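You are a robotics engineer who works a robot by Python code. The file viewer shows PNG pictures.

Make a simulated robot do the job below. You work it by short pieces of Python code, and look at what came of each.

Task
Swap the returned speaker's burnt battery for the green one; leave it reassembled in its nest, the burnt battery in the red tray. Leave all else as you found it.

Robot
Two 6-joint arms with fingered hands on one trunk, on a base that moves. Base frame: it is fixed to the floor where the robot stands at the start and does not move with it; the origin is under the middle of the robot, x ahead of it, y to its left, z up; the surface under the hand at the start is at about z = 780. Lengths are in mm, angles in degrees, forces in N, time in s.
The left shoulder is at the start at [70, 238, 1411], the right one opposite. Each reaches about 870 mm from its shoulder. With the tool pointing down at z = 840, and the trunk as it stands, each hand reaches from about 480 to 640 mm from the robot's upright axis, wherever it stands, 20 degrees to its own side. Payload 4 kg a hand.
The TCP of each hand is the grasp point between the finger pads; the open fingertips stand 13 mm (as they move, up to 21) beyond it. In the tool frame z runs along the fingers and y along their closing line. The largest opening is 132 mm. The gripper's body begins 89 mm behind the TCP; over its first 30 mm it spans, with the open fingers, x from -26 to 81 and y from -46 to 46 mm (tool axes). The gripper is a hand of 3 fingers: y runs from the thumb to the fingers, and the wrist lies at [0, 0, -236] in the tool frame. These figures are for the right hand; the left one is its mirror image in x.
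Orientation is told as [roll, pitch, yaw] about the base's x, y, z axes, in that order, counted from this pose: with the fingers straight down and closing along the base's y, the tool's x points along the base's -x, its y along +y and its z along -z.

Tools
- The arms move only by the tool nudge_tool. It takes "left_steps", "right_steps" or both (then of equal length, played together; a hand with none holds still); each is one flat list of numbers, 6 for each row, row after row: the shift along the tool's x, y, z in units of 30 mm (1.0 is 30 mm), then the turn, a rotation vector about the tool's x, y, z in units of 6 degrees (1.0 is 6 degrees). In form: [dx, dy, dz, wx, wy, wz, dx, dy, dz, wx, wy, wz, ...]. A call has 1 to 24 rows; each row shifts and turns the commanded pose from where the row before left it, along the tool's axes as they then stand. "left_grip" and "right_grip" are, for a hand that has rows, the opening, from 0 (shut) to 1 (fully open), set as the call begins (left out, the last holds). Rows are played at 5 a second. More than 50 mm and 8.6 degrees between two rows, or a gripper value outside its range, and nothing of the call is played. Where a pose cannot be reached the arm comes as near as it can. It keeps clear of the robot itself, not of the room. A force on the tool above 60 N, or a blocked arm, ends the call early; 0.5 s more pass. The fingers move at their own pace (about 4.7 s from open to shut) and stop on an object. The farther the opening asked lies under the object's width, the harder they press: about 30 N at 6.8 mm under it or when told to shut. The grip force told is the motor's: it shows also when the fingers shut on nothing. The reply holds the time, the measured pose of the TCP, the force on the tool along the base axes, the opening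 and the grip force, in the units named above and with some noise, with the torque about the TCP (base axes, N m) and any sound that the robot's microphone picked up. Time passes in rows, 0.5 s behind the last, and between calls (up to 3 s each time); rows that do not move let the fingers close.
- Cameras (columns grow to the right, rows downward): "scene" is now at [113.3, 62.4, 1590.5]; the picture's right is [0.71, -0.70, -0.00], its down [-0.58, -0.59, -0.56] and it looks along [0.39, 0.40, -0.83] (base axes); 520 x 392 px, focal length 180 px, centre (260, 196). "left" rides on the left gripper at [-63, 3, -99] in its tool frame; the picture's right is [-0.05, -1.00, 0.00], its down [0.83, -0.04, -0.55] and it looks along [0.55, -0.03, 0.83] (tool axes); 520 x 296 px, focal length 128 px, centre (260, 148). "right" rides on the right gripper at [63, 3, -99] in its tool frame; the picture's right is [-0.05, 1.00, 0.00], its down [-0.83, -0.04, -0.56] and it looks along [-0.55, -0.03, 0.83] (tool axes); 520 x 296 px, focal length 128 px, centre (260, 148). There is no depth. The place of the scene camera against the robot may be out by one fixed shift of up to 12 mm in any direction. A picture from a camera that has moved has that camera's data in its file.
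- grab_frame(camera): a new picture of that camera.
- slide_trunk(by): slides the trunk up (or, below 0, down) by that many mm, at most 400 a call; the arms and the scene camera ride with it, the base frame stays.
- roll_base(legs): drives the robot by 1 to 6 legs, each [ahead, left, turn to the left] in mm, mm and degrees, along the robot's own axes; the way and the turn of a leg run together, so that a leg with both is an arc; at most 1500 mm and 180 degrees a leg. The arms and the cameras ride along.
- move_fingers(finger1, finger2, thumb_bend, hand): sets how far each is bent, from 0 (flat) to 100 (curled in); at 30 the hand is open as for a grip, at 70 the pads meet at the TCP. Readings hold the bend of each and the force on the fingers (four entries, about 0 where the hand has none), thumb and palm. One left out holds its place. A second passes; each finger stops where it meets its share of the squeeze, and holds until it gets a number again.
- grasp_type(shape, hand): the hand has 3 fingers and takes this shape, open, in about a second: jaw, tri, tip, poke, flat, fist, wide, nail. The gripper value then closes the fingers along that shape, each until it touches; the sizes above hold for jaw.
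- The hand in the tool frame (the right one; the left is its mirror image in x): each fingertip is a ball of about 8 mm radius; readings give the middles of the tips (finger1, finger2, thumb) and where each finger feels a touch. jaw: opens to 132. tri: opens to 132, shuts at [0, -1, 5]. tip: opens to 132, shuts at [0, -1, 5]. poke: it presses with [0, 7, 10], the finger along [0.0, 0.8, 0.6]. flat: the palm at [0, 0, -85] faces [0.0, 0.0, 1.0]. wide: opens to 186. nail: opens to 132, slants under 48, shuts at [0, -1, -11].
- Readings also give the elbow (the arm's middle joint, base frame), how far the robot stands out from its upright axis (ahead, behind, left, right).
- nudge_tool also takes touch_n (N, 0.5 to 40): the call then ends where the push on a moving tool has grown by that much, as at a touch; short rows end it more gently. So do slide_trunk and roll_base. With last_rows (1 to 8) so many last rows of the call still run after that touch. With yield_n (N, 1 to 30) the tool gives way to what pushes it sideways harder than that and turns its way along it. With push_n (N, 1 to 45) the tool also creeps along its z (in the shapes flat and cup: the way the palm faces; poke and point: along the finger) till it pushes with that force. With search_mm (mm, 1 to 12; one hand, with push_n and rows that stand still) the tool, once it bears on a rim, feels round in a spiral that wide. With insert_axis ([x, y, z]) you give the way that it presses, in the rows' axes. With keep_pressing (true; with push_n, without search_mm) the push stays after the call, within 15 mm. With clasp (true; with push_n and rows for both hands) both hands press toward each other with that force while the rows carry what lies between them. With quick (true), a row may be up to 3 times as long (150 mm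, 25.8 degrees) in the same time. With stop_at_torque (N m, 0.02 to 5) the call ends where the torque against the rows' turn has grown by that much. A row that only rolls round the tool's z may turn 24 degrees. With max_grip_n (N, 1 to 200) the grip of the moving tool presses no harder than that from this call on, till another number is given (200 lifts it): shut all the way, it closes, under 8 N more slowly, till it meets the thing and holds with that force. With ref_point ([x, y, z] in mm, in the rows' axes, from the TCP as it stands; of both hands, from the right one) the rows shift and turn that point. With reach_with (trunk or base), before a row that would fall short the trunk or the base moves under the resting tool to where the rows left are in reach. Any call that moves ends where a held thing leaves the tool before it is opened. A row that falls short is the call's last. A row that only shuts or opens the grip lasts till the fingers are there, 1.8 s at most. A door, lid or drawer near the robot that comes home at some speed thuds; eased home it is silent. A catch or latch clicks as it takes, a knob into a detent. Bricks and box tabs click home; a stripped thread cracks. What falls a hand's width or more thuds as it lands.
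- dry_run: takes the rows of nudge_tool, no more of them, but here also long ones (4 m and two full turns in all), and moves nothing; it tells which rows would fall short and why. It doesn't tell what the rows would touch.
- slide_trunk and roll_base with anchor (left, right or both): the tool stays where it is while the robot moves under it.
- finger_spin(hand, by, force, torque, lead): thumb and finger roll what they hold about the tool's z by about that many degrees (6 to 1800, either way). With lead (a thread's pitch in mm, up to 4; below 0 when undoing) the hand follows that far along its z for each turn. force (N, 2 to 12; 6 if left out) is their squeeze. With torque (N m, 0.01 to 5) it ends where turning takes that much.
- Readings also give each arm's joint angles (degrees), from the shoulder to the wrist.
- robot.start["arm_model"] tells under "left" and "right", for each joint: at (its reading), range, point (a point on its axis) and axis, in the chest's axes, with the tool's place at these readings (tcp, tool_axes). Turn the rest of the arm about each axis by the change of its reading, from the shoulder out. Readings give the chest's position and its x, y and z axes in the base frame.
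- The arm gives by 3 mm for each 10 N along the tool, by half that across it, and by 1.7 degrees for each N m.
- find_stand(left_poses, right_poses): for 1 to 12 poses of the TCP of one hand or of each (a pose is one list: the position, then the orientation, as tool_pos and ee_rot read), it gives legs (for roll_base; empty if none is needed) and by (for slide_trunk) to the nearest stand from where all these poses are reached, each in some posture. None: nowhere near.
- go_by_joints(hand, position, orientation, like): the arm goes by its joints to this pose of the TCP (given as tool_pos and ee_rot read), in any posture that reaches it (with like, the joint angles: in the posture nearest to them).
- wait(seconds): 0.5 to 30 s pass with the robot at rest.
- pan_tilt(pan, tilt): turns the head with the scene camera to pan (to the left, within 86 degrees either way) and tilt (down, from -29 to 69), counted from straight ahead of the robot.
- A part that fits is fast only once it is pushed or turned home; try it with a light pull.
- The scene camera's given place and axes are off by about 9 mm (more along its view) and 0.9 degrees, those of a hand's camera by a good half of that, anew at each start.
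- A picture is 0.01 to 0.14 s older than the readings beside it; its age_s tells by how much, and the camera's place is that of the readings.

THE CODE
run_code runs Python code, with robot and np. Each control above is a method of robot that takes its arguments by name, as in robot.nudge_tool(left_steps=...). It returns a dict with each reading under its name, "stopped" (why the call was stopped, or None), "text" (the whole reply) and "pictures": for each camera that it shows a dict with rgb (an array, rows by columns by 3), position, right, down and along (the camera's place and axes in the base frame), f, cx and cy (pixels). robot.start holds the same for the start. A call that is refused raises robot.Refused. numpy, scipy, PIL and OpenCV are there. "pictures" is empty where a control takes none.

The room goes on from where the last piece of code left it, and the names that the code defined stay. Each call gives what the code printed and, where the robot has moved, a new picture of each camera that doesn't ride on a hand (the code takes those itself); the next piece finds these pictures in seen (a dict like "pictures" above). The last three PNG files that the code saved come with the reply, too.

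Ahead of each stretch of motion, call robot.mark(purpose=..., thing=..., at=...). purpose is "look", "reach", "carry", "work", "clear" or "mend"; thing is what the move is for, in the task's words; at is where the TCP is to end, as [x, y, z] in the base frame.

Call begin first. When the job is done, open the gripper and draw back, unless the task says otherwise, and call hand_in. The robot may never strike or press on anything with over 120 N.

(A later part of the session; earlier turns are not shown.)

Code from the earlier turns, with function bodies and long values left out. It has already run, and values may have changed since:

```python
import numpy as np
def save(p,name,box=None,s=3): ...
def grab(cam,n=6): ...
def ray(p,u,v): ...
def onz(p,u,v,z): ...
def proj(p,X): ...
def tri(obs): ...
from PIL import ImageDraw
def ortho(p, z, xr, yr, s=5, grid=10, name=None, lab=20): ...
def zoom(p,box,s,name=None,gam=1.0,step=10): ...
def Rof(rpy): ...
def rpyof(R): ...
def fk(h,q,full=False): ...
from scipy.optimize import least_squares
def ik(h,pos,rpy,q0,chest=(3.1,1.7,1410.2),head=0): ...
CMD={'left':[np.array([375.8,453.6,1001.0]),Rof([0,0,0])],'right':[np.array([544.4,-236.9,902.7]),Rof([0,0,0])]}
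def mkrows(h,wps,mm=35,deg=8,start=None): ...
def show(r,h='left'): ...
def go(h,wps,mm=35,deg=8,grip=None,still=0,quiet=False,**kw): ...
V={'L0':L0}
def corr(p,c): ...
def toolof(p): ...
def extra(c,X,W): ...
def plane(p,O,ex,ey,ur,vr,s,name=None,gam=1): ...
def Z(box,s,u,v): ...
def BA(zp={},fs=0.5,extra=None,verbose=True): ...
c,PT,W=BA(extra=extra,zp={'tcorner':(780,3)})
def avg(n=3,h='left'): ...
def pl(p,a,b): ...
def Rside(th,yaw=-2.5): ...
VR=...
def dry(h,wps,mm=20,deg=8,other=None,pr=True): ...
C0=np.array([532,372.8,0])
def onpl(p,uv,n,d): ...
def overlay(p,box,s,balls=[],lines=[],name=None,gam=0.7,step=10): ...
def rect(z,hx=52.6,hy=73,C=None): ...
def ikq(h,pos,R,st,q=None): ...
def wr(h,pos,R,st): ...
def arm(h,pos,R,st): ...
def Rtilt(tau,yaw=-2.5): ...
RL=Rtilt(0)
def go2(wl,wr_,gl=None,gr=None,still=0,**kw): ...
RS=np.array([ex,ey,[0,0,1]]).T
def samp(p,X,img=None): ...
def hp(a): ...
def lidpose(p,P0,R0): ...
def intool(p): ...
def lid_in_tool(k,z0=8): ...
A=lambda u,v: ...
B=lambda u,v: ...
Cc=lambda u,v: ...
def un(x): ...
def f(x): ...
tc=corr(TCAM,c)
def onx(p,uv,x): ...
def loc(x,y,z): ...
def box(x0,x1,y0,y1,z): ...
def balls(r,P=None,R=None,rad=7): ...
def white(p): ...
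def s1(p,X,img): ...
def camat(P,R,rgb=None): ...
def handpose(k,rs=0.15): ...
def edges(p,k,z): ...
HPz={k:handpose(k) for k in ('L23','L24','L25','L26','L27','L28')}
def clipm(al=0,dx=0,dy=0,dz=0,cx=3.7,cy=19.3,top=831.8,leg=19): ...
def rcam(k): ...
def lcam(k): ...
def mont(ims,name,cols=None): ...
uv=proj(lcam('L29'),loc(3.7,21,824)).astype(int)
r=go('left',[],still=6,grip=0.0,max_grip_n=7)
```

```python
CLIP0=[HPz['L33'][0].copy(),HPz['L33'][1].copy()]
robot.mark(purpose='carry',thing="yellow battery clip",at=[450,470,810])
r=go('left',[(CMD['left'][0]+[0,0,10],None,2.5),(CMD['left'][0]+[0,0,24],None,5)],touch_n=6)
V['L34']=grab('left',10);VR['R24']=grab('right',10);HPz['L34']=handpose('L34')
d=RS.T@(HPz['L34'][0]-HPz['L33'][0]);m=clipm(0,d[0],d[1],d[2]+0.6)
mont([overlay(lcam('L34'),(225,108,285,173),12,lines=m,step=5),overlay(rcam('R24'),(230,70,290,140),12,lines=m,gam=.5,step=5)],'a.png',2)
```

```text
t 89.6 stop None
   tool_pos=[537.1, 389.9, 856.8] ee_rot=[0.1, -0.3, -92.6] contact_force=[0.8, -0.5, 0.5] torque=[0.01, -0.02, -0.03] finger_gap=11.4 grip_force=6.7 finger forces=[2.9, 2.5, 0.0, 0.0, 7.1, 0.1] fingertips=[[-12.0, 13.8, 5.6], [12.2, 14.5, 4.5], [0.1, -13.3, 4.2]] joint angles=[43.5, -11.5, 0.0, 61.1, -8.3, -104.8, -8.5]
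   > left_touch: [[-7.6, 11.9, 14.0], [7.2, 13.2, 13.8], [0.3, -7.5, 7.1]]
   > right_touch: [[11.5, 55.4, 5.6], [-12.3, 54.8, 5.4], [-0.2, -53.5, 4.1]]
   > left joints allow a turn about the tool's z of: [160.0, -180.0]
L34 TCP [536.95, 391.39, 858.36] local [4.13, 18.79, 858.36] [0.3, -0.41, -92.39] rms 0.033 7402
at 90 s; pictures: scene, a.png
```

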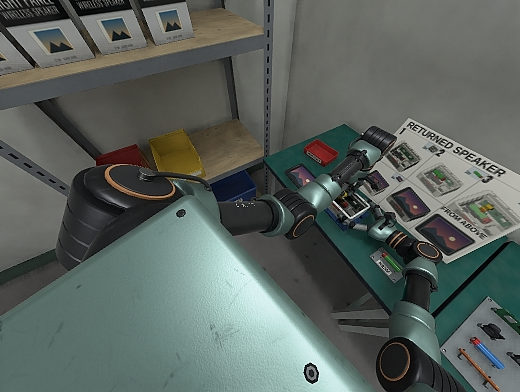

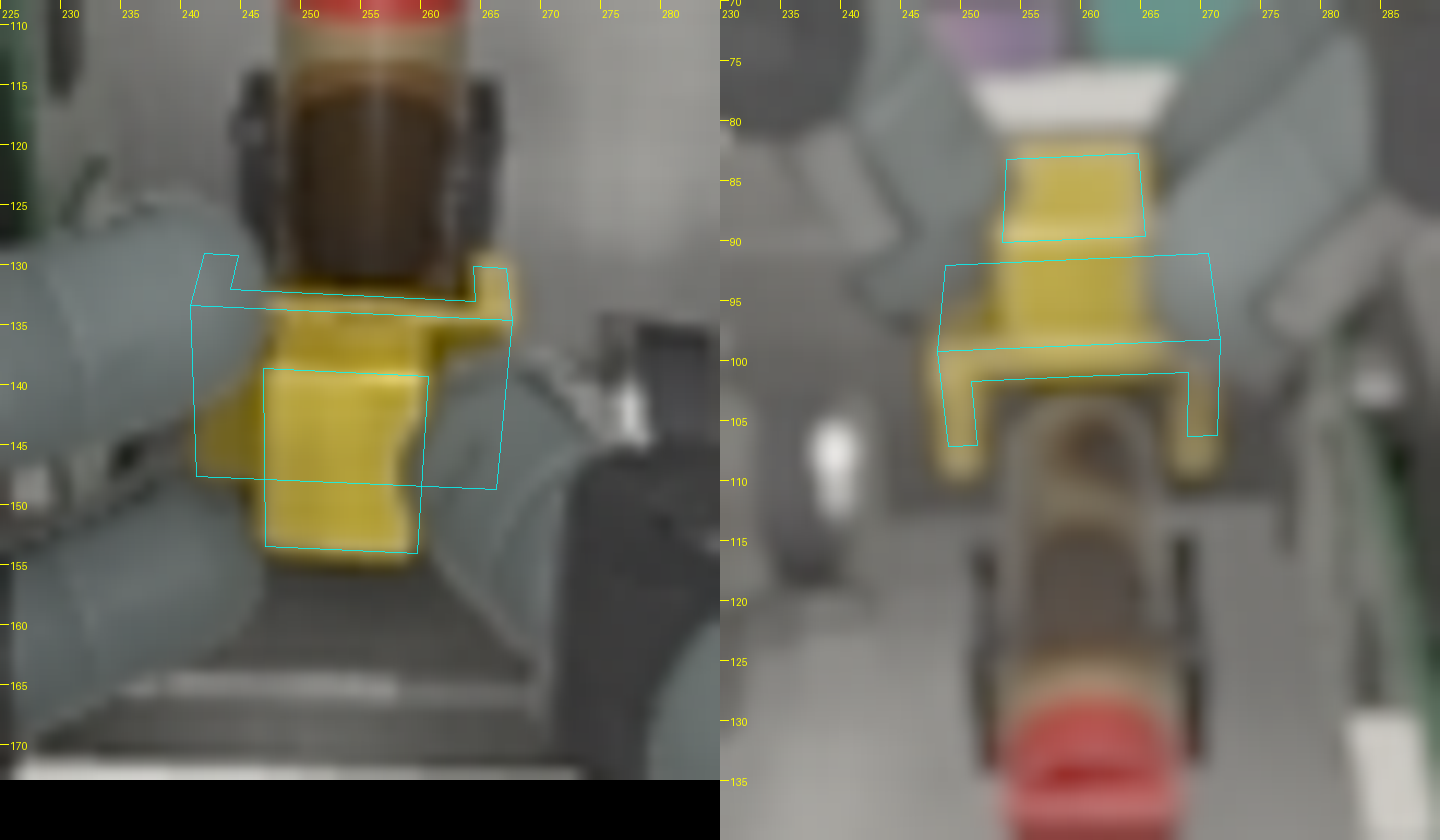

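```python
w=corr(V['L22'],c)
print('edge',onz(w,1040/3,55/3,780),onz(w,935/3,405/3,780),'nest corner',onz(w,864/3,208/3,789),'lid corner',onz(w,903/3,310/3,794))
CP=np.array([441,472])
r=go('left',[((536,394,884),None,13)],quiet=True)
V['L35']=grab('left',10);VR['R25']=grab('right',10)
r=go('left',[((524,428,886),None,18)],quiet=True)
V['L36']=grab('left',10)
r=go('left',[((462,468,884),None,26),((CP[0],CP[1],862),None,16),((CP[0],CP[1],812),None,13)],quiet=True)
r=go('left',[((CP[0],CP[1],799),None,1.3)],touch_n=1.5)
V['L37']=grab('left',10);VR['R26']=grab('right',12)
save(V['L37'],'a.png');zoom(VR['R26'],(205,85,310,165),14,'b.png',gam=0.55,step=5);zoom(V['L36'],(190,30,305,135),13,'c.png',gam=0.6,step=5)
```

```text
edge [403.7 413.  780. ] [409.5 564.3 780. ] nest corner [466.8 463.3 789. ] lid corner [443.4 505.3 794. ]
t 94.6 stop None
   tool_pos=[487.5, 451.0, 869.1] ee_rot=[0.1, -0.2, -92.6] contact_force=[-0.4, 1.2, 0.0] torque=[-0.02, -0.03, 0.01] finger_gap=11.4 grip_force=6.8 finger forces=[3.0, 2.5, 0.0, 0.0, 7.2, 0.1] fingertips=[[-12.0, 13.8, 5.6], [12.2, 14.5, 4.5], [0.1, -13.3, 4.2]] joint angles=[35.7, -4.1, 0.0, 78.1, -3.2, -113.7, -13.2]
   > left_touch: [[-6.9, 11.7, 14.0], [7.1, 12.7, 13.8], [0.1, -8.0, 7.7]]
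   > right_touch: [[12.2, 54.8, 5.5], [-11.4, 55.0, 6.4], [-0.5, -53.0, 4.3]]
   > left joints allow a turn about the tool's z of: [150.0, -180.0]
at 95 s; pictures: scene, a.png, b.png, c.png
```

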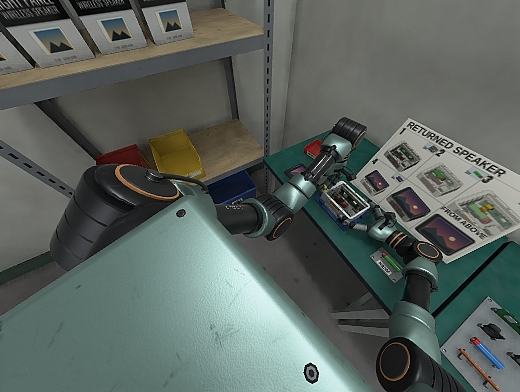

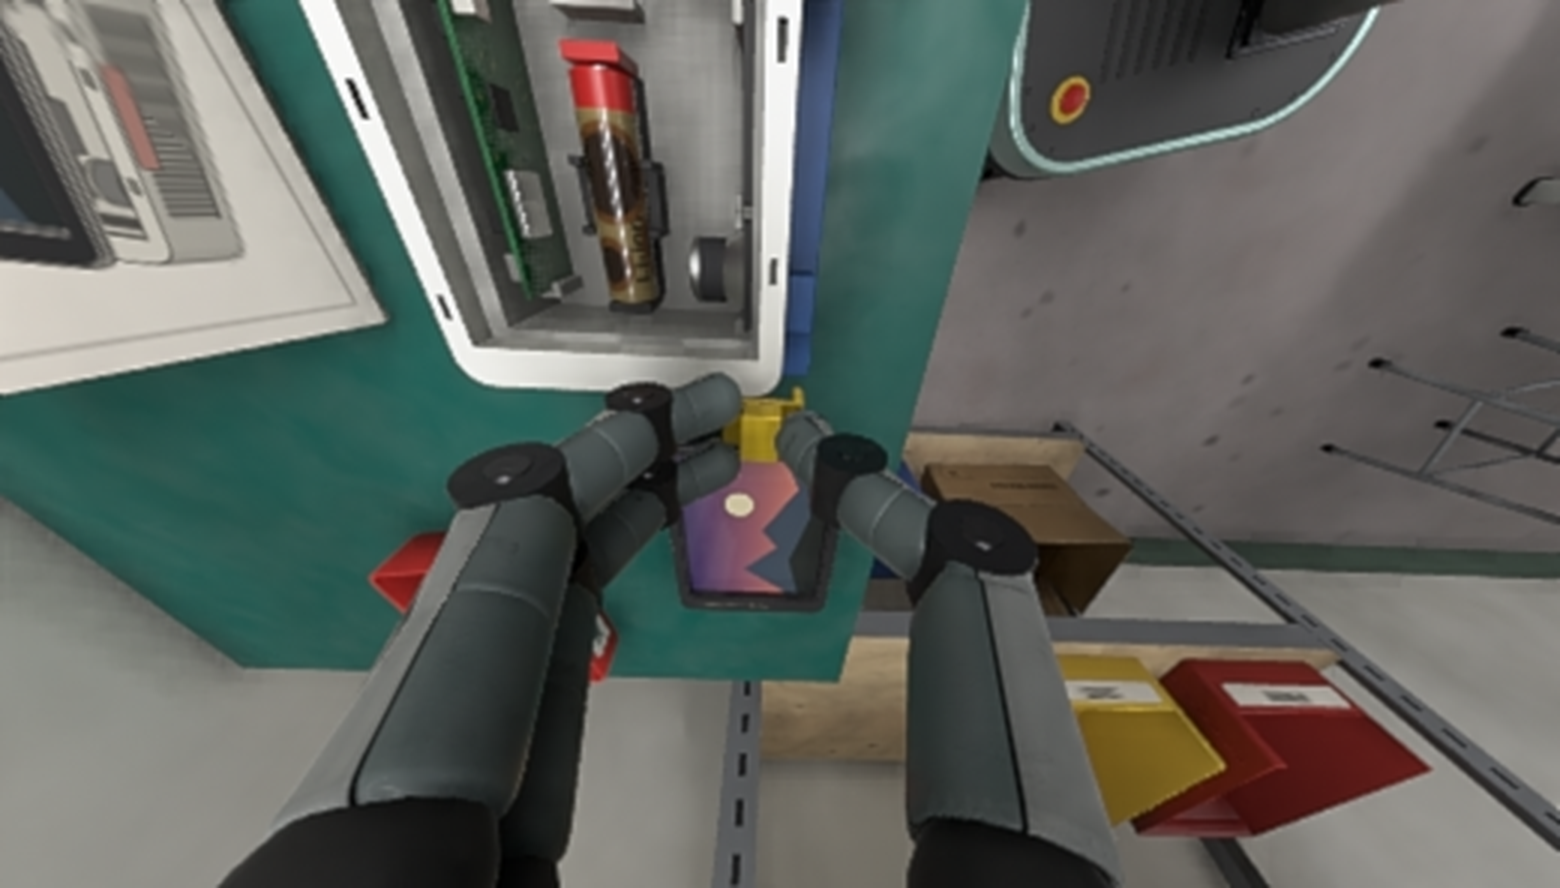

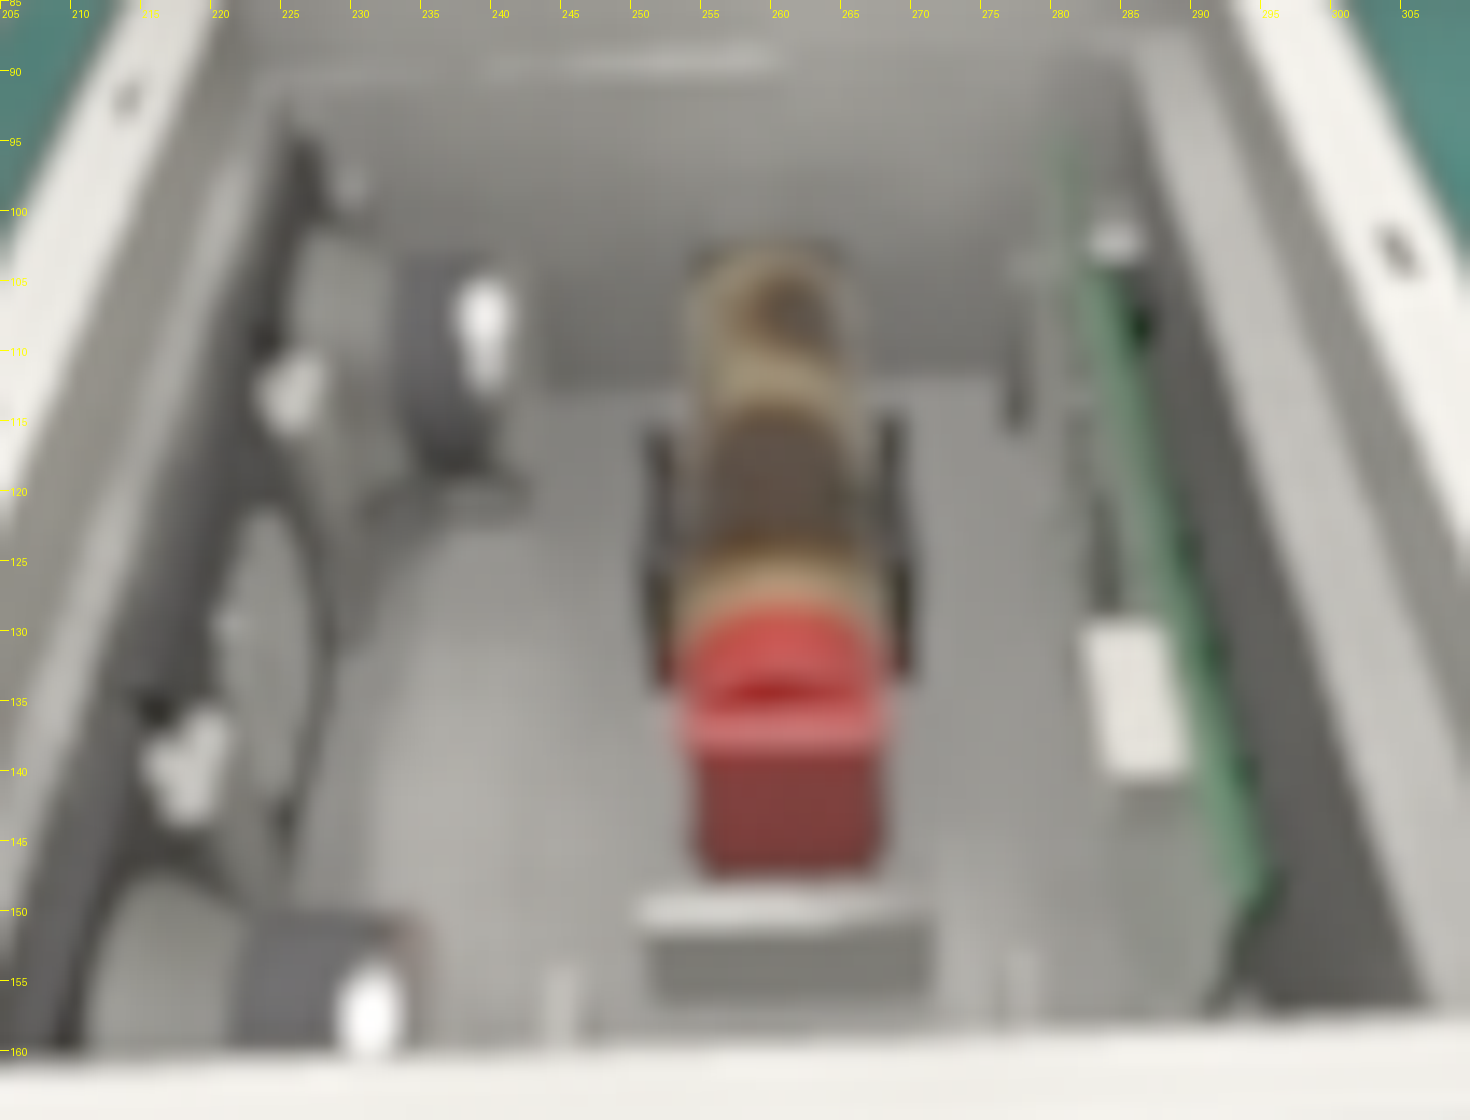

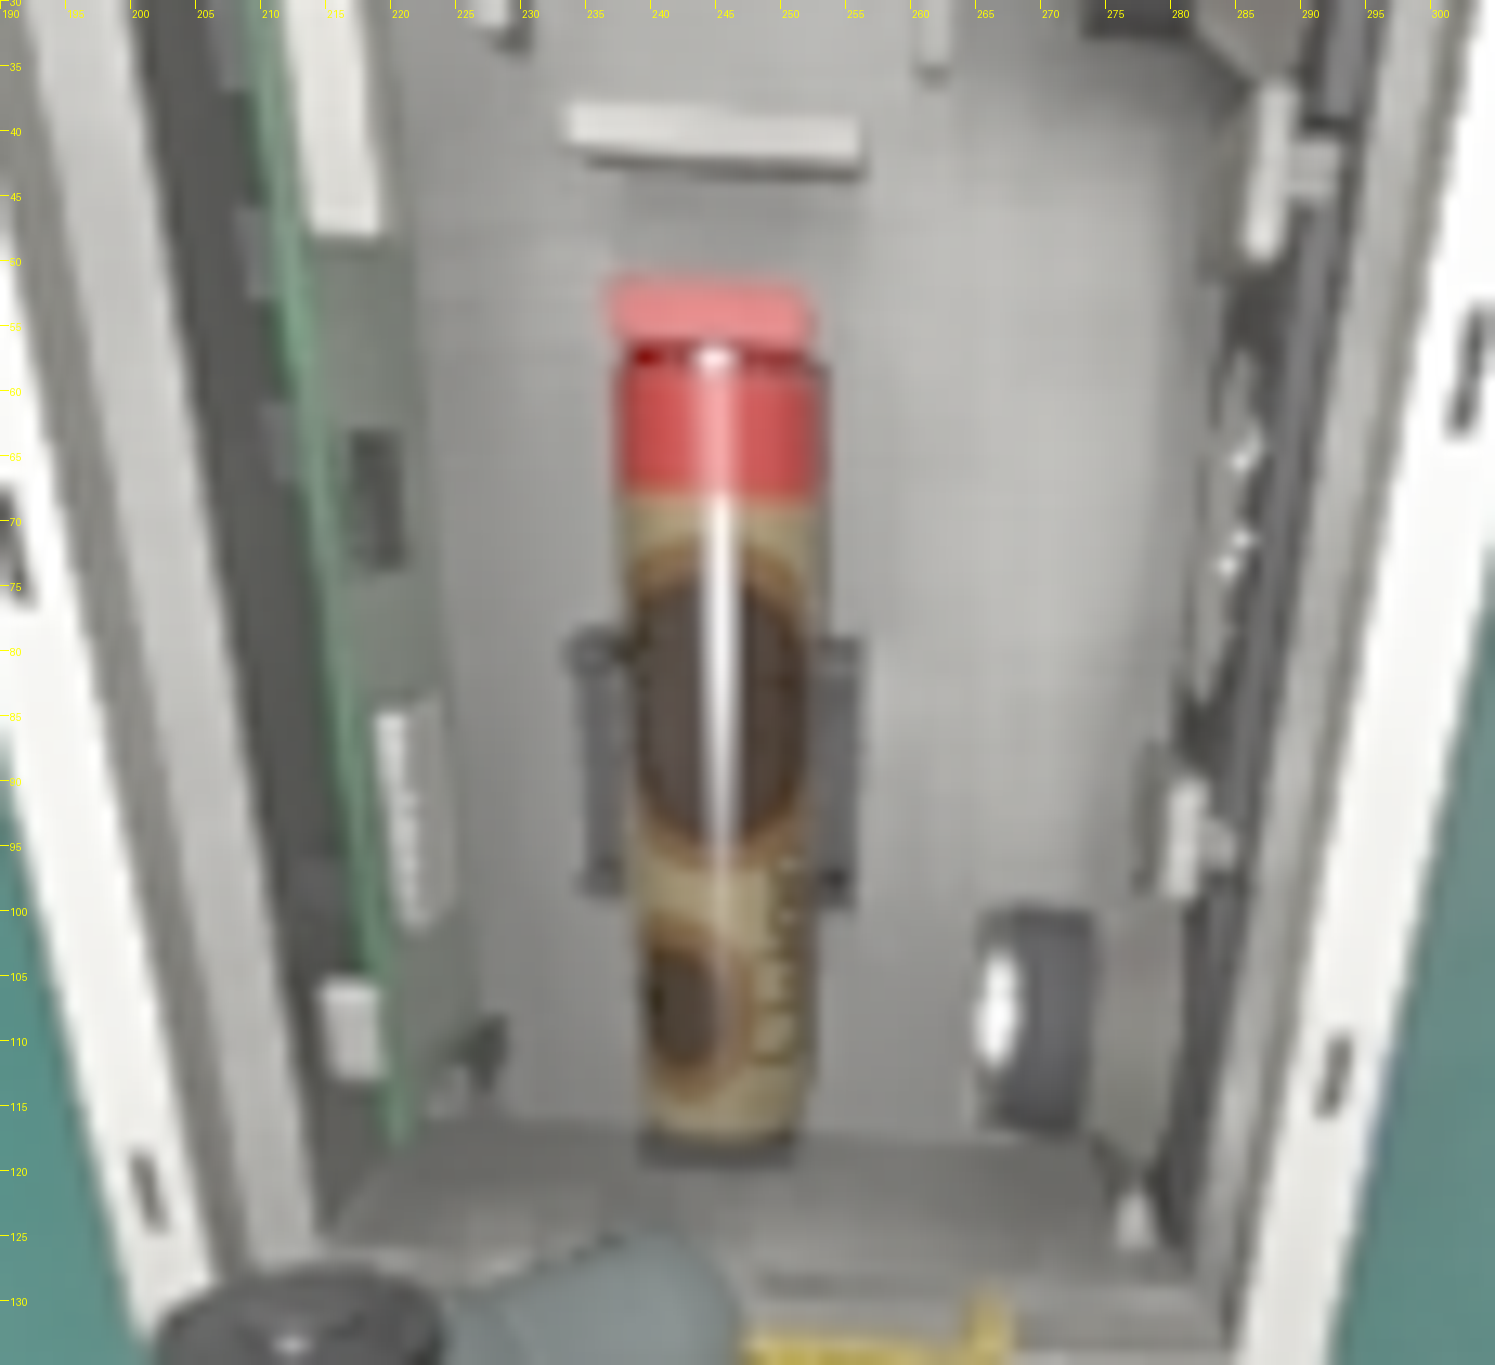

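```python
CMD['left']=[np.array([487.5,451,869.1]),Rof([0.1,-0.2,-92.55])]
_go=go
def go(h,wps,mm=35,deg=8,grip=None,still=0,quiet=False,**kw):
    if len(wps):
        t=dry(h,wps,mm,deg,pr=False)
        if 'every row is in reach' not in t: raise RuntimeError(t)
    r=_go(h,wps,mm,deg,grip,still,quiet,**kw)
    e=np.linalg.norm(np.array(r[h+'_tool_pos'])-CMD[h][0])
    if (e>6 and np.linalg.norm(r[h+'_contact_force'])<4) or (quiet and r['stopped']):
        print(r['text']);raise RuntimeError('off by %.1f'%e)
    return r
stA=(-39.6,130.8,11.6,1249.2)
for p in [(470,465,855),(460,470,840),(450,472,825),(441,472,812),(441,472,803),(450,475,803)]: print(p,ikq('left',p,RL,stA)[:2])
dry('left',[((468,466,856),None,10),((450,472,828),None,12),((444,473,812),None,8),((444,473,799),None,5)])
```

```text
(470, 465, 855) (array([  32.3,   -1.6,    0. ,   80.5,   -1.4, -113. ,  -13.8]), np.float64(0.0))
(460, 470, 840) (array([  29.9,   -0.7,    0. ,   81.7,   -0.6, -111.7,  -14. ]), np.float64(0.0))
(450, 472, 825) (array([  27.5,   -0.1,    0. ,   82.8,   -0. , -110.3,  -14.1]), np.float64(0.0))
(441, 472, 812) (array([  25.3,    0.2,    0. ,   83.7,    0.2, -109.1,  -14.1]), np.float64(0.0))
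(441, 472, 803) (array([  24.9,    0.2,    0. ,   82.6,    0.2, -107.6,  -14.1]), np.float64(0.0))
(450, 475, 803) (array([  26.6,    0.3,    0. ,   80. ,    0.4, -106.7,  -14.1]), np.float64(0.0))
12 every row is in reach
at 95 s; pictures: scene
```

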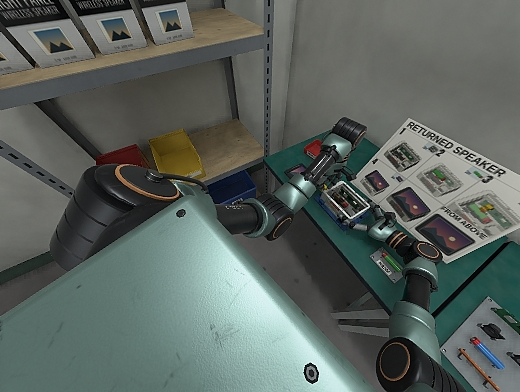

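```python
robot.mark(purpose='carry',thing="yellow battery clip",at=[440,477,804])
r=go('left',[((486,466,871),None,8),((474,475,862),None,9),((450,477,832),None,13),((440,477,812),None,9)],quiet=True)
r=go('left',[((440,477,799),None,1.3)],touch_n=1.5)
V['L38']=grab('left',10)
save(V['L38'],'a.png');zoom(V['L37'],(135,0,270,125),11,'b.png',gam=0.55,step=5)
```

```text
t 98.9 stop stopped in row 7 (left hand): the force on the tool changed by as much as was asked; the commanded pose now lies on the row's line, as far along as the tool got
   tool_pos=[440.6, 476.8, 806.5] ee_rot=[0.2, -0.3, -92.6] contact_force=[-0.9, -0.1, 0.0] torque=[-0.03, -0.03, 0.01] finger_gap=11.4 grip_force=7.5 finger forces=[3.3, 2.4, 0.0, 0.1, 7.6, 0.0] fingertips=[[-12.0, 13.8, 5.6], [12.2, 14.5, 4.5], [0.1, -13.3, 4.2]] joint angles=[25.0, 0.8, 0.0, 83.6, 1.1, -108.4, -14.3]
   > left_touch: [[-6.6, 12.2, 13.9], [8.1, 12.6, 13.8], [1.0, -8.2, 7.4]]
   > right_touch: [[12.3, 54.7, 6.0], [-12.5, 54.4, 5.8], [0.0, -53.0, 3.5]]
   > left joints allow a turn about the tool's z of: [150.0, -180.0]
   > stopped in row 7 (left hand): the force on the tool changed by as much as was asked; the commanded pose now lies on the row's line, as far along as the tool got
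at 99 s; pictures: scene, a.png, b.png
```

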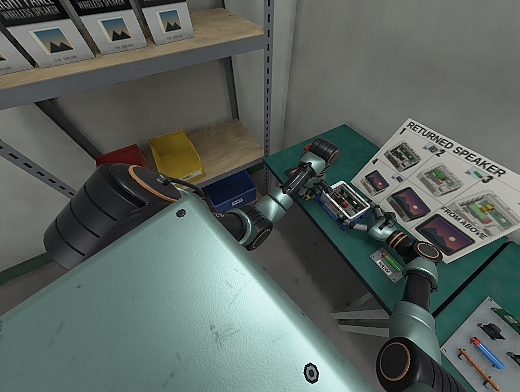

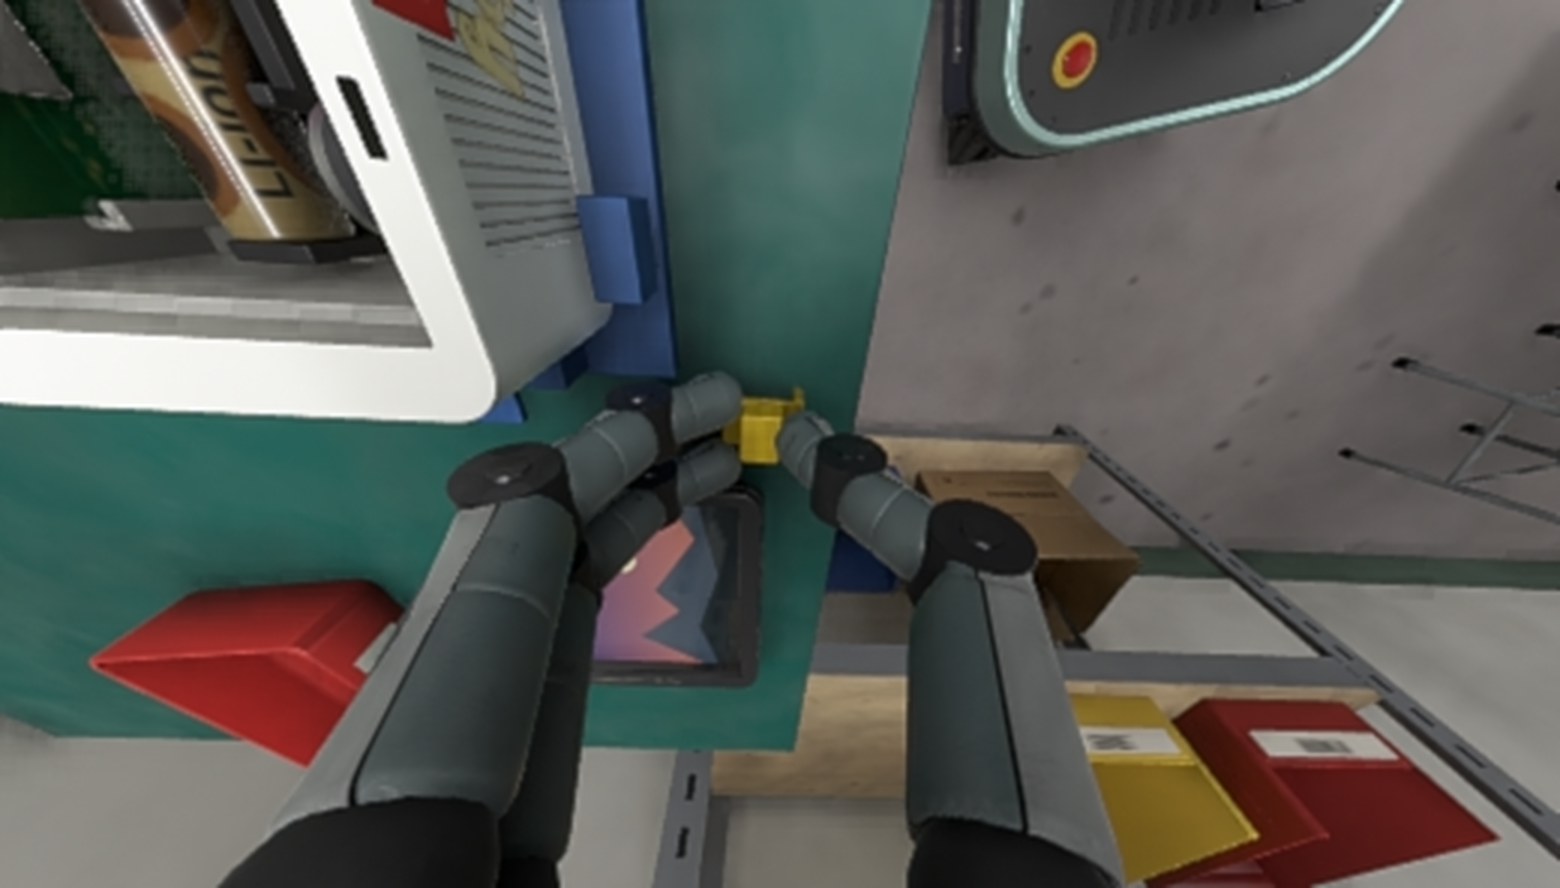

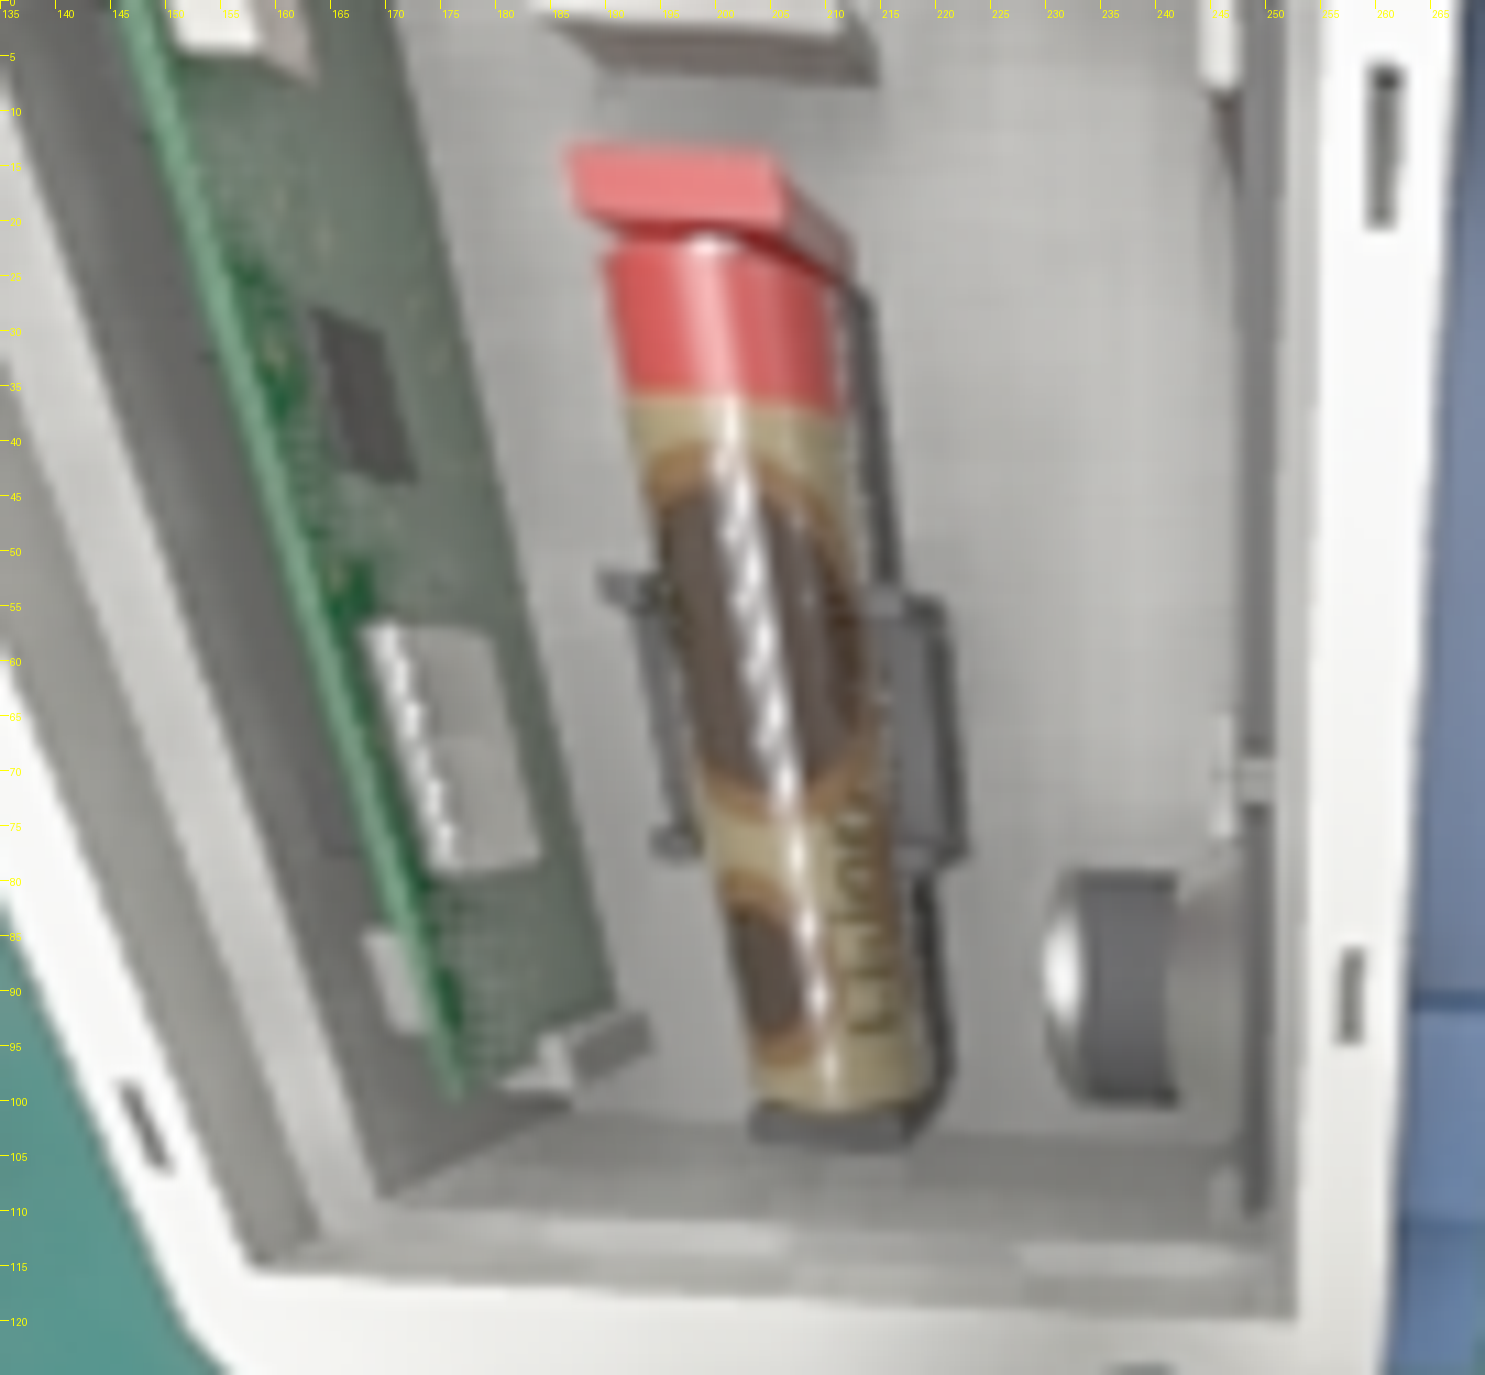

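```python
CPARK=[CMD['left'][0].copy(),CMD['left'][1].copy()]
for k in ('L35','L36','L37'): HPz[k]=handpose(k)
E=lambda u,v:Z((135,0),11,u,v);F=lambda u,v:Z((190,30),13,u,v);G=lambda u,v:Z((205,85),14,u,v)
O3={
'redFR':{'L37':E(565,143),'L36':F(606,276)},
'redNR':{'L37':E(775,152),'L36':F(811,284)},
'redNL':{'L37':E(787,224),'L36':F(813,346)},
'redFL':{'L37':E(577,215),'L36':F(611,338)},
'postFR':{'L37':E(613,584),'L36':F(585,655),'R26':G(912,558)},
'postFL':{'L37':E(672,843),'L36':F(600,882),'R26':G(893,425)},
'postNR':{'L37':E(885,600),'L36':F(836,660),'R26':G(652,565)},
'postNL':{'L37':E(920,858),'L36':F(833,897),'R26':G(657,435)},
'endFL':{'L37':E(751,1143),'L36':F(639,1163)},
'endNL':{'L37':E(912,1153),'L36':F(793,1170)},
'pcbL':{'L37':E(456,1105),'L36':F(400,1147),'R26':G(1066,140)},
'canTR':{'L37':E(392,623),'L36':F(404,710)},
'canTL':{'L37':E(462,873),'L36':F(428,930)},
'connL':{'L37':E(258,55),'L36':F(383,238),'R26':G(1083,624)},
'holdL':{'L37':E(1222,838),'L36':F(1181,897),'R26':G(312,355)},
'holdR':{'L37':E(1224,712),'L36':F(1189,778),'R26':G(292,428)},
'hold2L':{'L37':E(1218,88),'L36':F(1261,262),'R26':G(212,710)},
'ledgeFL':{'L37':E(383,1202),'L36':F(322,1245),'R26':G(1133,62)},
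'rimFL':{'L37':E(254,1272),'R26':Cc(1089,175)},
'rimNL':{'L37':E(1297,1321),'R26':Cc(466,204)},
'h5':{'L37':E(1351,997),'L36':F(1334,1076),'R26':G(126,95)},
'h6':{'L37':E(146,1127),'L36':F(149,1192),'R26':Cc(1131,205)},
'magR':{'L37':E(1085,871),'L36':F(1015,905)},
'magL':{'L37':E(1085,1108),'L36':F(1005,1133)},
'floorpcb':{'L37':E(648,1030),'L36':F(505,1030)},
}
cams={'L37':lcam('L37'),'L36':lcam('L36'),'R26':rcam('R26')}
P3={}
for n,o in O3.items():
    X,e=tri([(cams[k],*uv) for k,uv in o.items()]);P3[n]=RS.T@(X-C0);print(n,P3[n],np.abs(e).max())
# battery silhouettes -> circle in x,z
def silline(p,a,b):
    n,d=pl(p,a,b);s=np.linalg.norm(n);return n/s,d/s
Ls=[silline(cams['L37'],E(601,262),E(757,1090)),silline(cams['L37'],E(833,300),E(927,1050)),silline(cams['L36'],F(617,380),F(641,1120)),silline(cams['L36'],F(822,380),F(800,1120)),silline(cams['R26'],G(680,680),G(694,300)),silline(cams['R26'],G(886,680),G(852,300))]
s=least_squares(lambda x:[abs(n@loc(x[0],y,x[1])-d)-x[2] for n,d in Ls for y in (-8,45)],[3.5,810,9]);print(s.x,s.fun)
# finger geometry at gap 21 from the right camera (plane x=-12-8 for finger1, x=-8 for thumb)
Pq,Rq=HPz['L30']
def totool(uv,x):
    p=rcam('R21');o=Rq.T@(p['position']-Pq);d=Rq.T@ray(p,*Z((170,0),7,*uv));return (o+d*(x-o[0])/d[0])[1:]
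print('finger dip',totool((890,410),-20),'pip',totool((1055,15),-22))
print('finger outline',[totool(uv,-12) for uv in [(693,490),(694,560),(748,612),(800,568),(865,490),(950,400),(985,320),(1068,125),(1135,20)]])
print('thumb dip',totool((388,375),-8),'pip',totool((158,65),-10))
print('thumb outline',[totool(uv,0) for uv in [(546,490),(540,565),(483,598),(447,545),(398,455),(323,370),(305,330),(178,190),(66,30)]])
```

```text
L35 TCP [536.29, 393.19, 884.52] local [3.39, 20.56, 884.52] [0.43, -0.46, -92.39] rms 0.04 7402
L36 TCP [524.1, 427.98, 885.52] local [-10.3, 54.79, 885.52] [0.3, -0.31, -92.49] rms 0.049 3252
L37 TCP [486.45, 452.23, 869.0] local [-48.98, 77.37, 869.0] [1.15, -0.44, -92.48] rms 0.13 1226
redFR [ 11.8 -18.  816.3] 0.1
redNR [ -4.4 -18.1 817.6] 0.3
redNL [ -4.7 -14.2 817.8] 0.2
redFL [ 11.5 -14.  817.3] 0.1
postFR [ 15.9   8.9 812.9] 0.7
postFL [ 15.3  28.5 813. ] 0.4
postNR [ -7.4   8.6 813.1] 0.3
postNL [ -7.6  28.8 812.5] 0.4
endFL [ 12.2  55.5 816.3] 0.0
endNL [ -3.7  56.3 813.9] 0.1
pcbL [ 32.8  49.7 830. ] 0.3
canTR [ 28.7  12.6 826.7] 0.0
canTL [ 28.8  30.6 826.4] 0.0
connL [ 26.1 -18.7 828.6] 0.1
holdL [-38.3  24.6 825.7] 0.4
holdR [-38.4  15.1 824.4] 0.3
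hold2L [-38.5 -20.8 825.1] 0.2
ledgeFL [ 40.3  58.3 833.4] 0.5
rimFL [ 46.   61.2 844.9] 0.2
rimNL [-46.6  60.6 844.9] 0.0
h5 [-50.4  33.6 845.8] 0.3
h6 [ 49.8  48.8 845.7] 0.2
magR [-24.5  28.3 816.7] 0.3
magL [-24.8  47.8 824.8] 0.3
floorpcb [ 29.4  48.4 797.9] 0.2
[  3.7 810.6   8.6] [ 0.1 -0.1 -0.1  0.3 -0.3  0.2  0.2 -0.7  0.2  0.   0.2 -0.2]
finger dip [ 33.2 -11.5] pip [ 44. -43.]
finger outline [array([ 9.6, -2.7]), array([9.8, 5.9]), array([17.8, 13.1]), array([25. ,  7.5]), array([33. , -1.9]), array([ 42.7, -11.5]), array([ 45.4, -19.5]), array([ 50.9, -36.2]), array([ 55.8, -43.8])]
thumb dip [-30.  -16.6] pip [-48.9 -44.6]
thumb outline [array([-11.4,  -1.7]), array([-13.3,   8.3]), array([-22.8,  12.6]), array([-27.2,   5. ]), array([-32.3,  -6.8]), array([-40.5, -17. ]), array([-41.8, -21.4]), array([-53.9, -35.4]), array([-61.8, -49.1])]
at 99 s; pictures: none, as the robot has not moved
```

```python
H1=lambda u,v:Z((130,50),6,u,v);H2=lambda u,v:Z((170,0),7,u,v)
Pq,Rq=HPz['L30']
for n,a_,b_ in [('f dip',(463,493),(888,407)),('f pip',(192,653),(1052,25)),('t dip',(968,612),(388,373)),('t pip',(1233,787),(155,65))]:
    X,e=tri([(lcam('L30'),*H1(*a_)),(rcam('R21'),*H2(*b_))]);print('gap21',n,Rq.T@(X-Pq),e)
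Pq,Rq=HPz['L24']
for n,a_,b_ in [('f dip',B(240,926),(972,415)),('t dip',B(993,1068),(298,378))]:
    X,e=tri([(lcam('L24'),*a_),(rcam('R16'),*H2(*b_))]);print('gap40',n,Rq.T@(X-Pq),e)
print('gap40 pip',onx(tc,(440/3,485/3),-21),onx(tc,(1036/3,555/3),-10))
Pq,Rq=HPz['L27']
for n,a_,b_ in [('f dip (tip 1,1.9)',Z((190,70),11,410,700),Z((205,50),12,878,640)),('t dip (tip -9.9,3)',Z((190,70),11,1008,895),Z((205,50),12,380,535))]:
    X,e=tri([(lcam('L27'),*a_),(rcam('R18'),*b_)]);print('shut',n,Rq.T@(X-Pq),e)
im=plane(rcam('R21'),HPz['L30'][0]-12*HPz['L30'][1][:,0],HPz['L30'][1][:,1],-HPz['L30'][1][:,2],(0,65),(-20,50),12,gam=0.5)
im2=plane(rcam('R21'),HPz['L30'][0],HPz['L30'][1][:,1],-HPz['L30'][1][:,2],(-65,0),(-20,50),12,gam=0.5)
for I,x0 in ((im,0),(im2,-65)):
    d=ImageDraw.Draw(I,'RGBA')
    for z in range(-20,50,10): d.line([(0,(50-z)*12),(I.width,(50-z)*12)],fill=(255,255,0,70));d.text((2,(50-z)*12),str(-z))
    for x in range(-60,70,10): d.line([((x-x0)*12,0),((x-x0)*12,I.height)],fill=(255,255,0,70));d.text(((x-x0)*12,2),str(x))
mont([im2,im],'a.png')
```

```text
gap21 f dip [-20.   33.2 -11.9] [array([0.4, 0. ]), array([ 0.4, -0.1])]
gap21 f pip [-19.7  45.3 -43.1] [array([ 1.7, -0. ]), array([ 1.1, -0.9])]
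gap21 t dip [ -8.8 -29.5 -16.8] [array([ 0.4, -0. ]), array([0.4, 0.1])]
gap21 t pip [ -8.9 -49.4 -44.7] [array([0.4, 0. ]), array([0.3, 0.2])]
gap40 f dip [-20.1  41.8 -13.1] [array([0.5, 0. ]), array([ 0.4, -0.2])]
gap40 t dip [ -9.1 -37.1 -17.5] [array([ 0.2, -0. ]), array([0.2, 0. ])]
gap40 pip [-21.   50.4 -47.3] [-10.  -52.4 -48.2]
shut f dip (tip 1,1.9) [-18.8  19.2 -10.5] [array([ 0.2, -0. ]), array([ 0.1, -0. ])]
shut t dip (tip -9.9,3) [ -8.6 -22.1 -16.2] [array([0.3, 0. ]), array([0.2, 0. ])]
at 99 s; pictures: a.png
```

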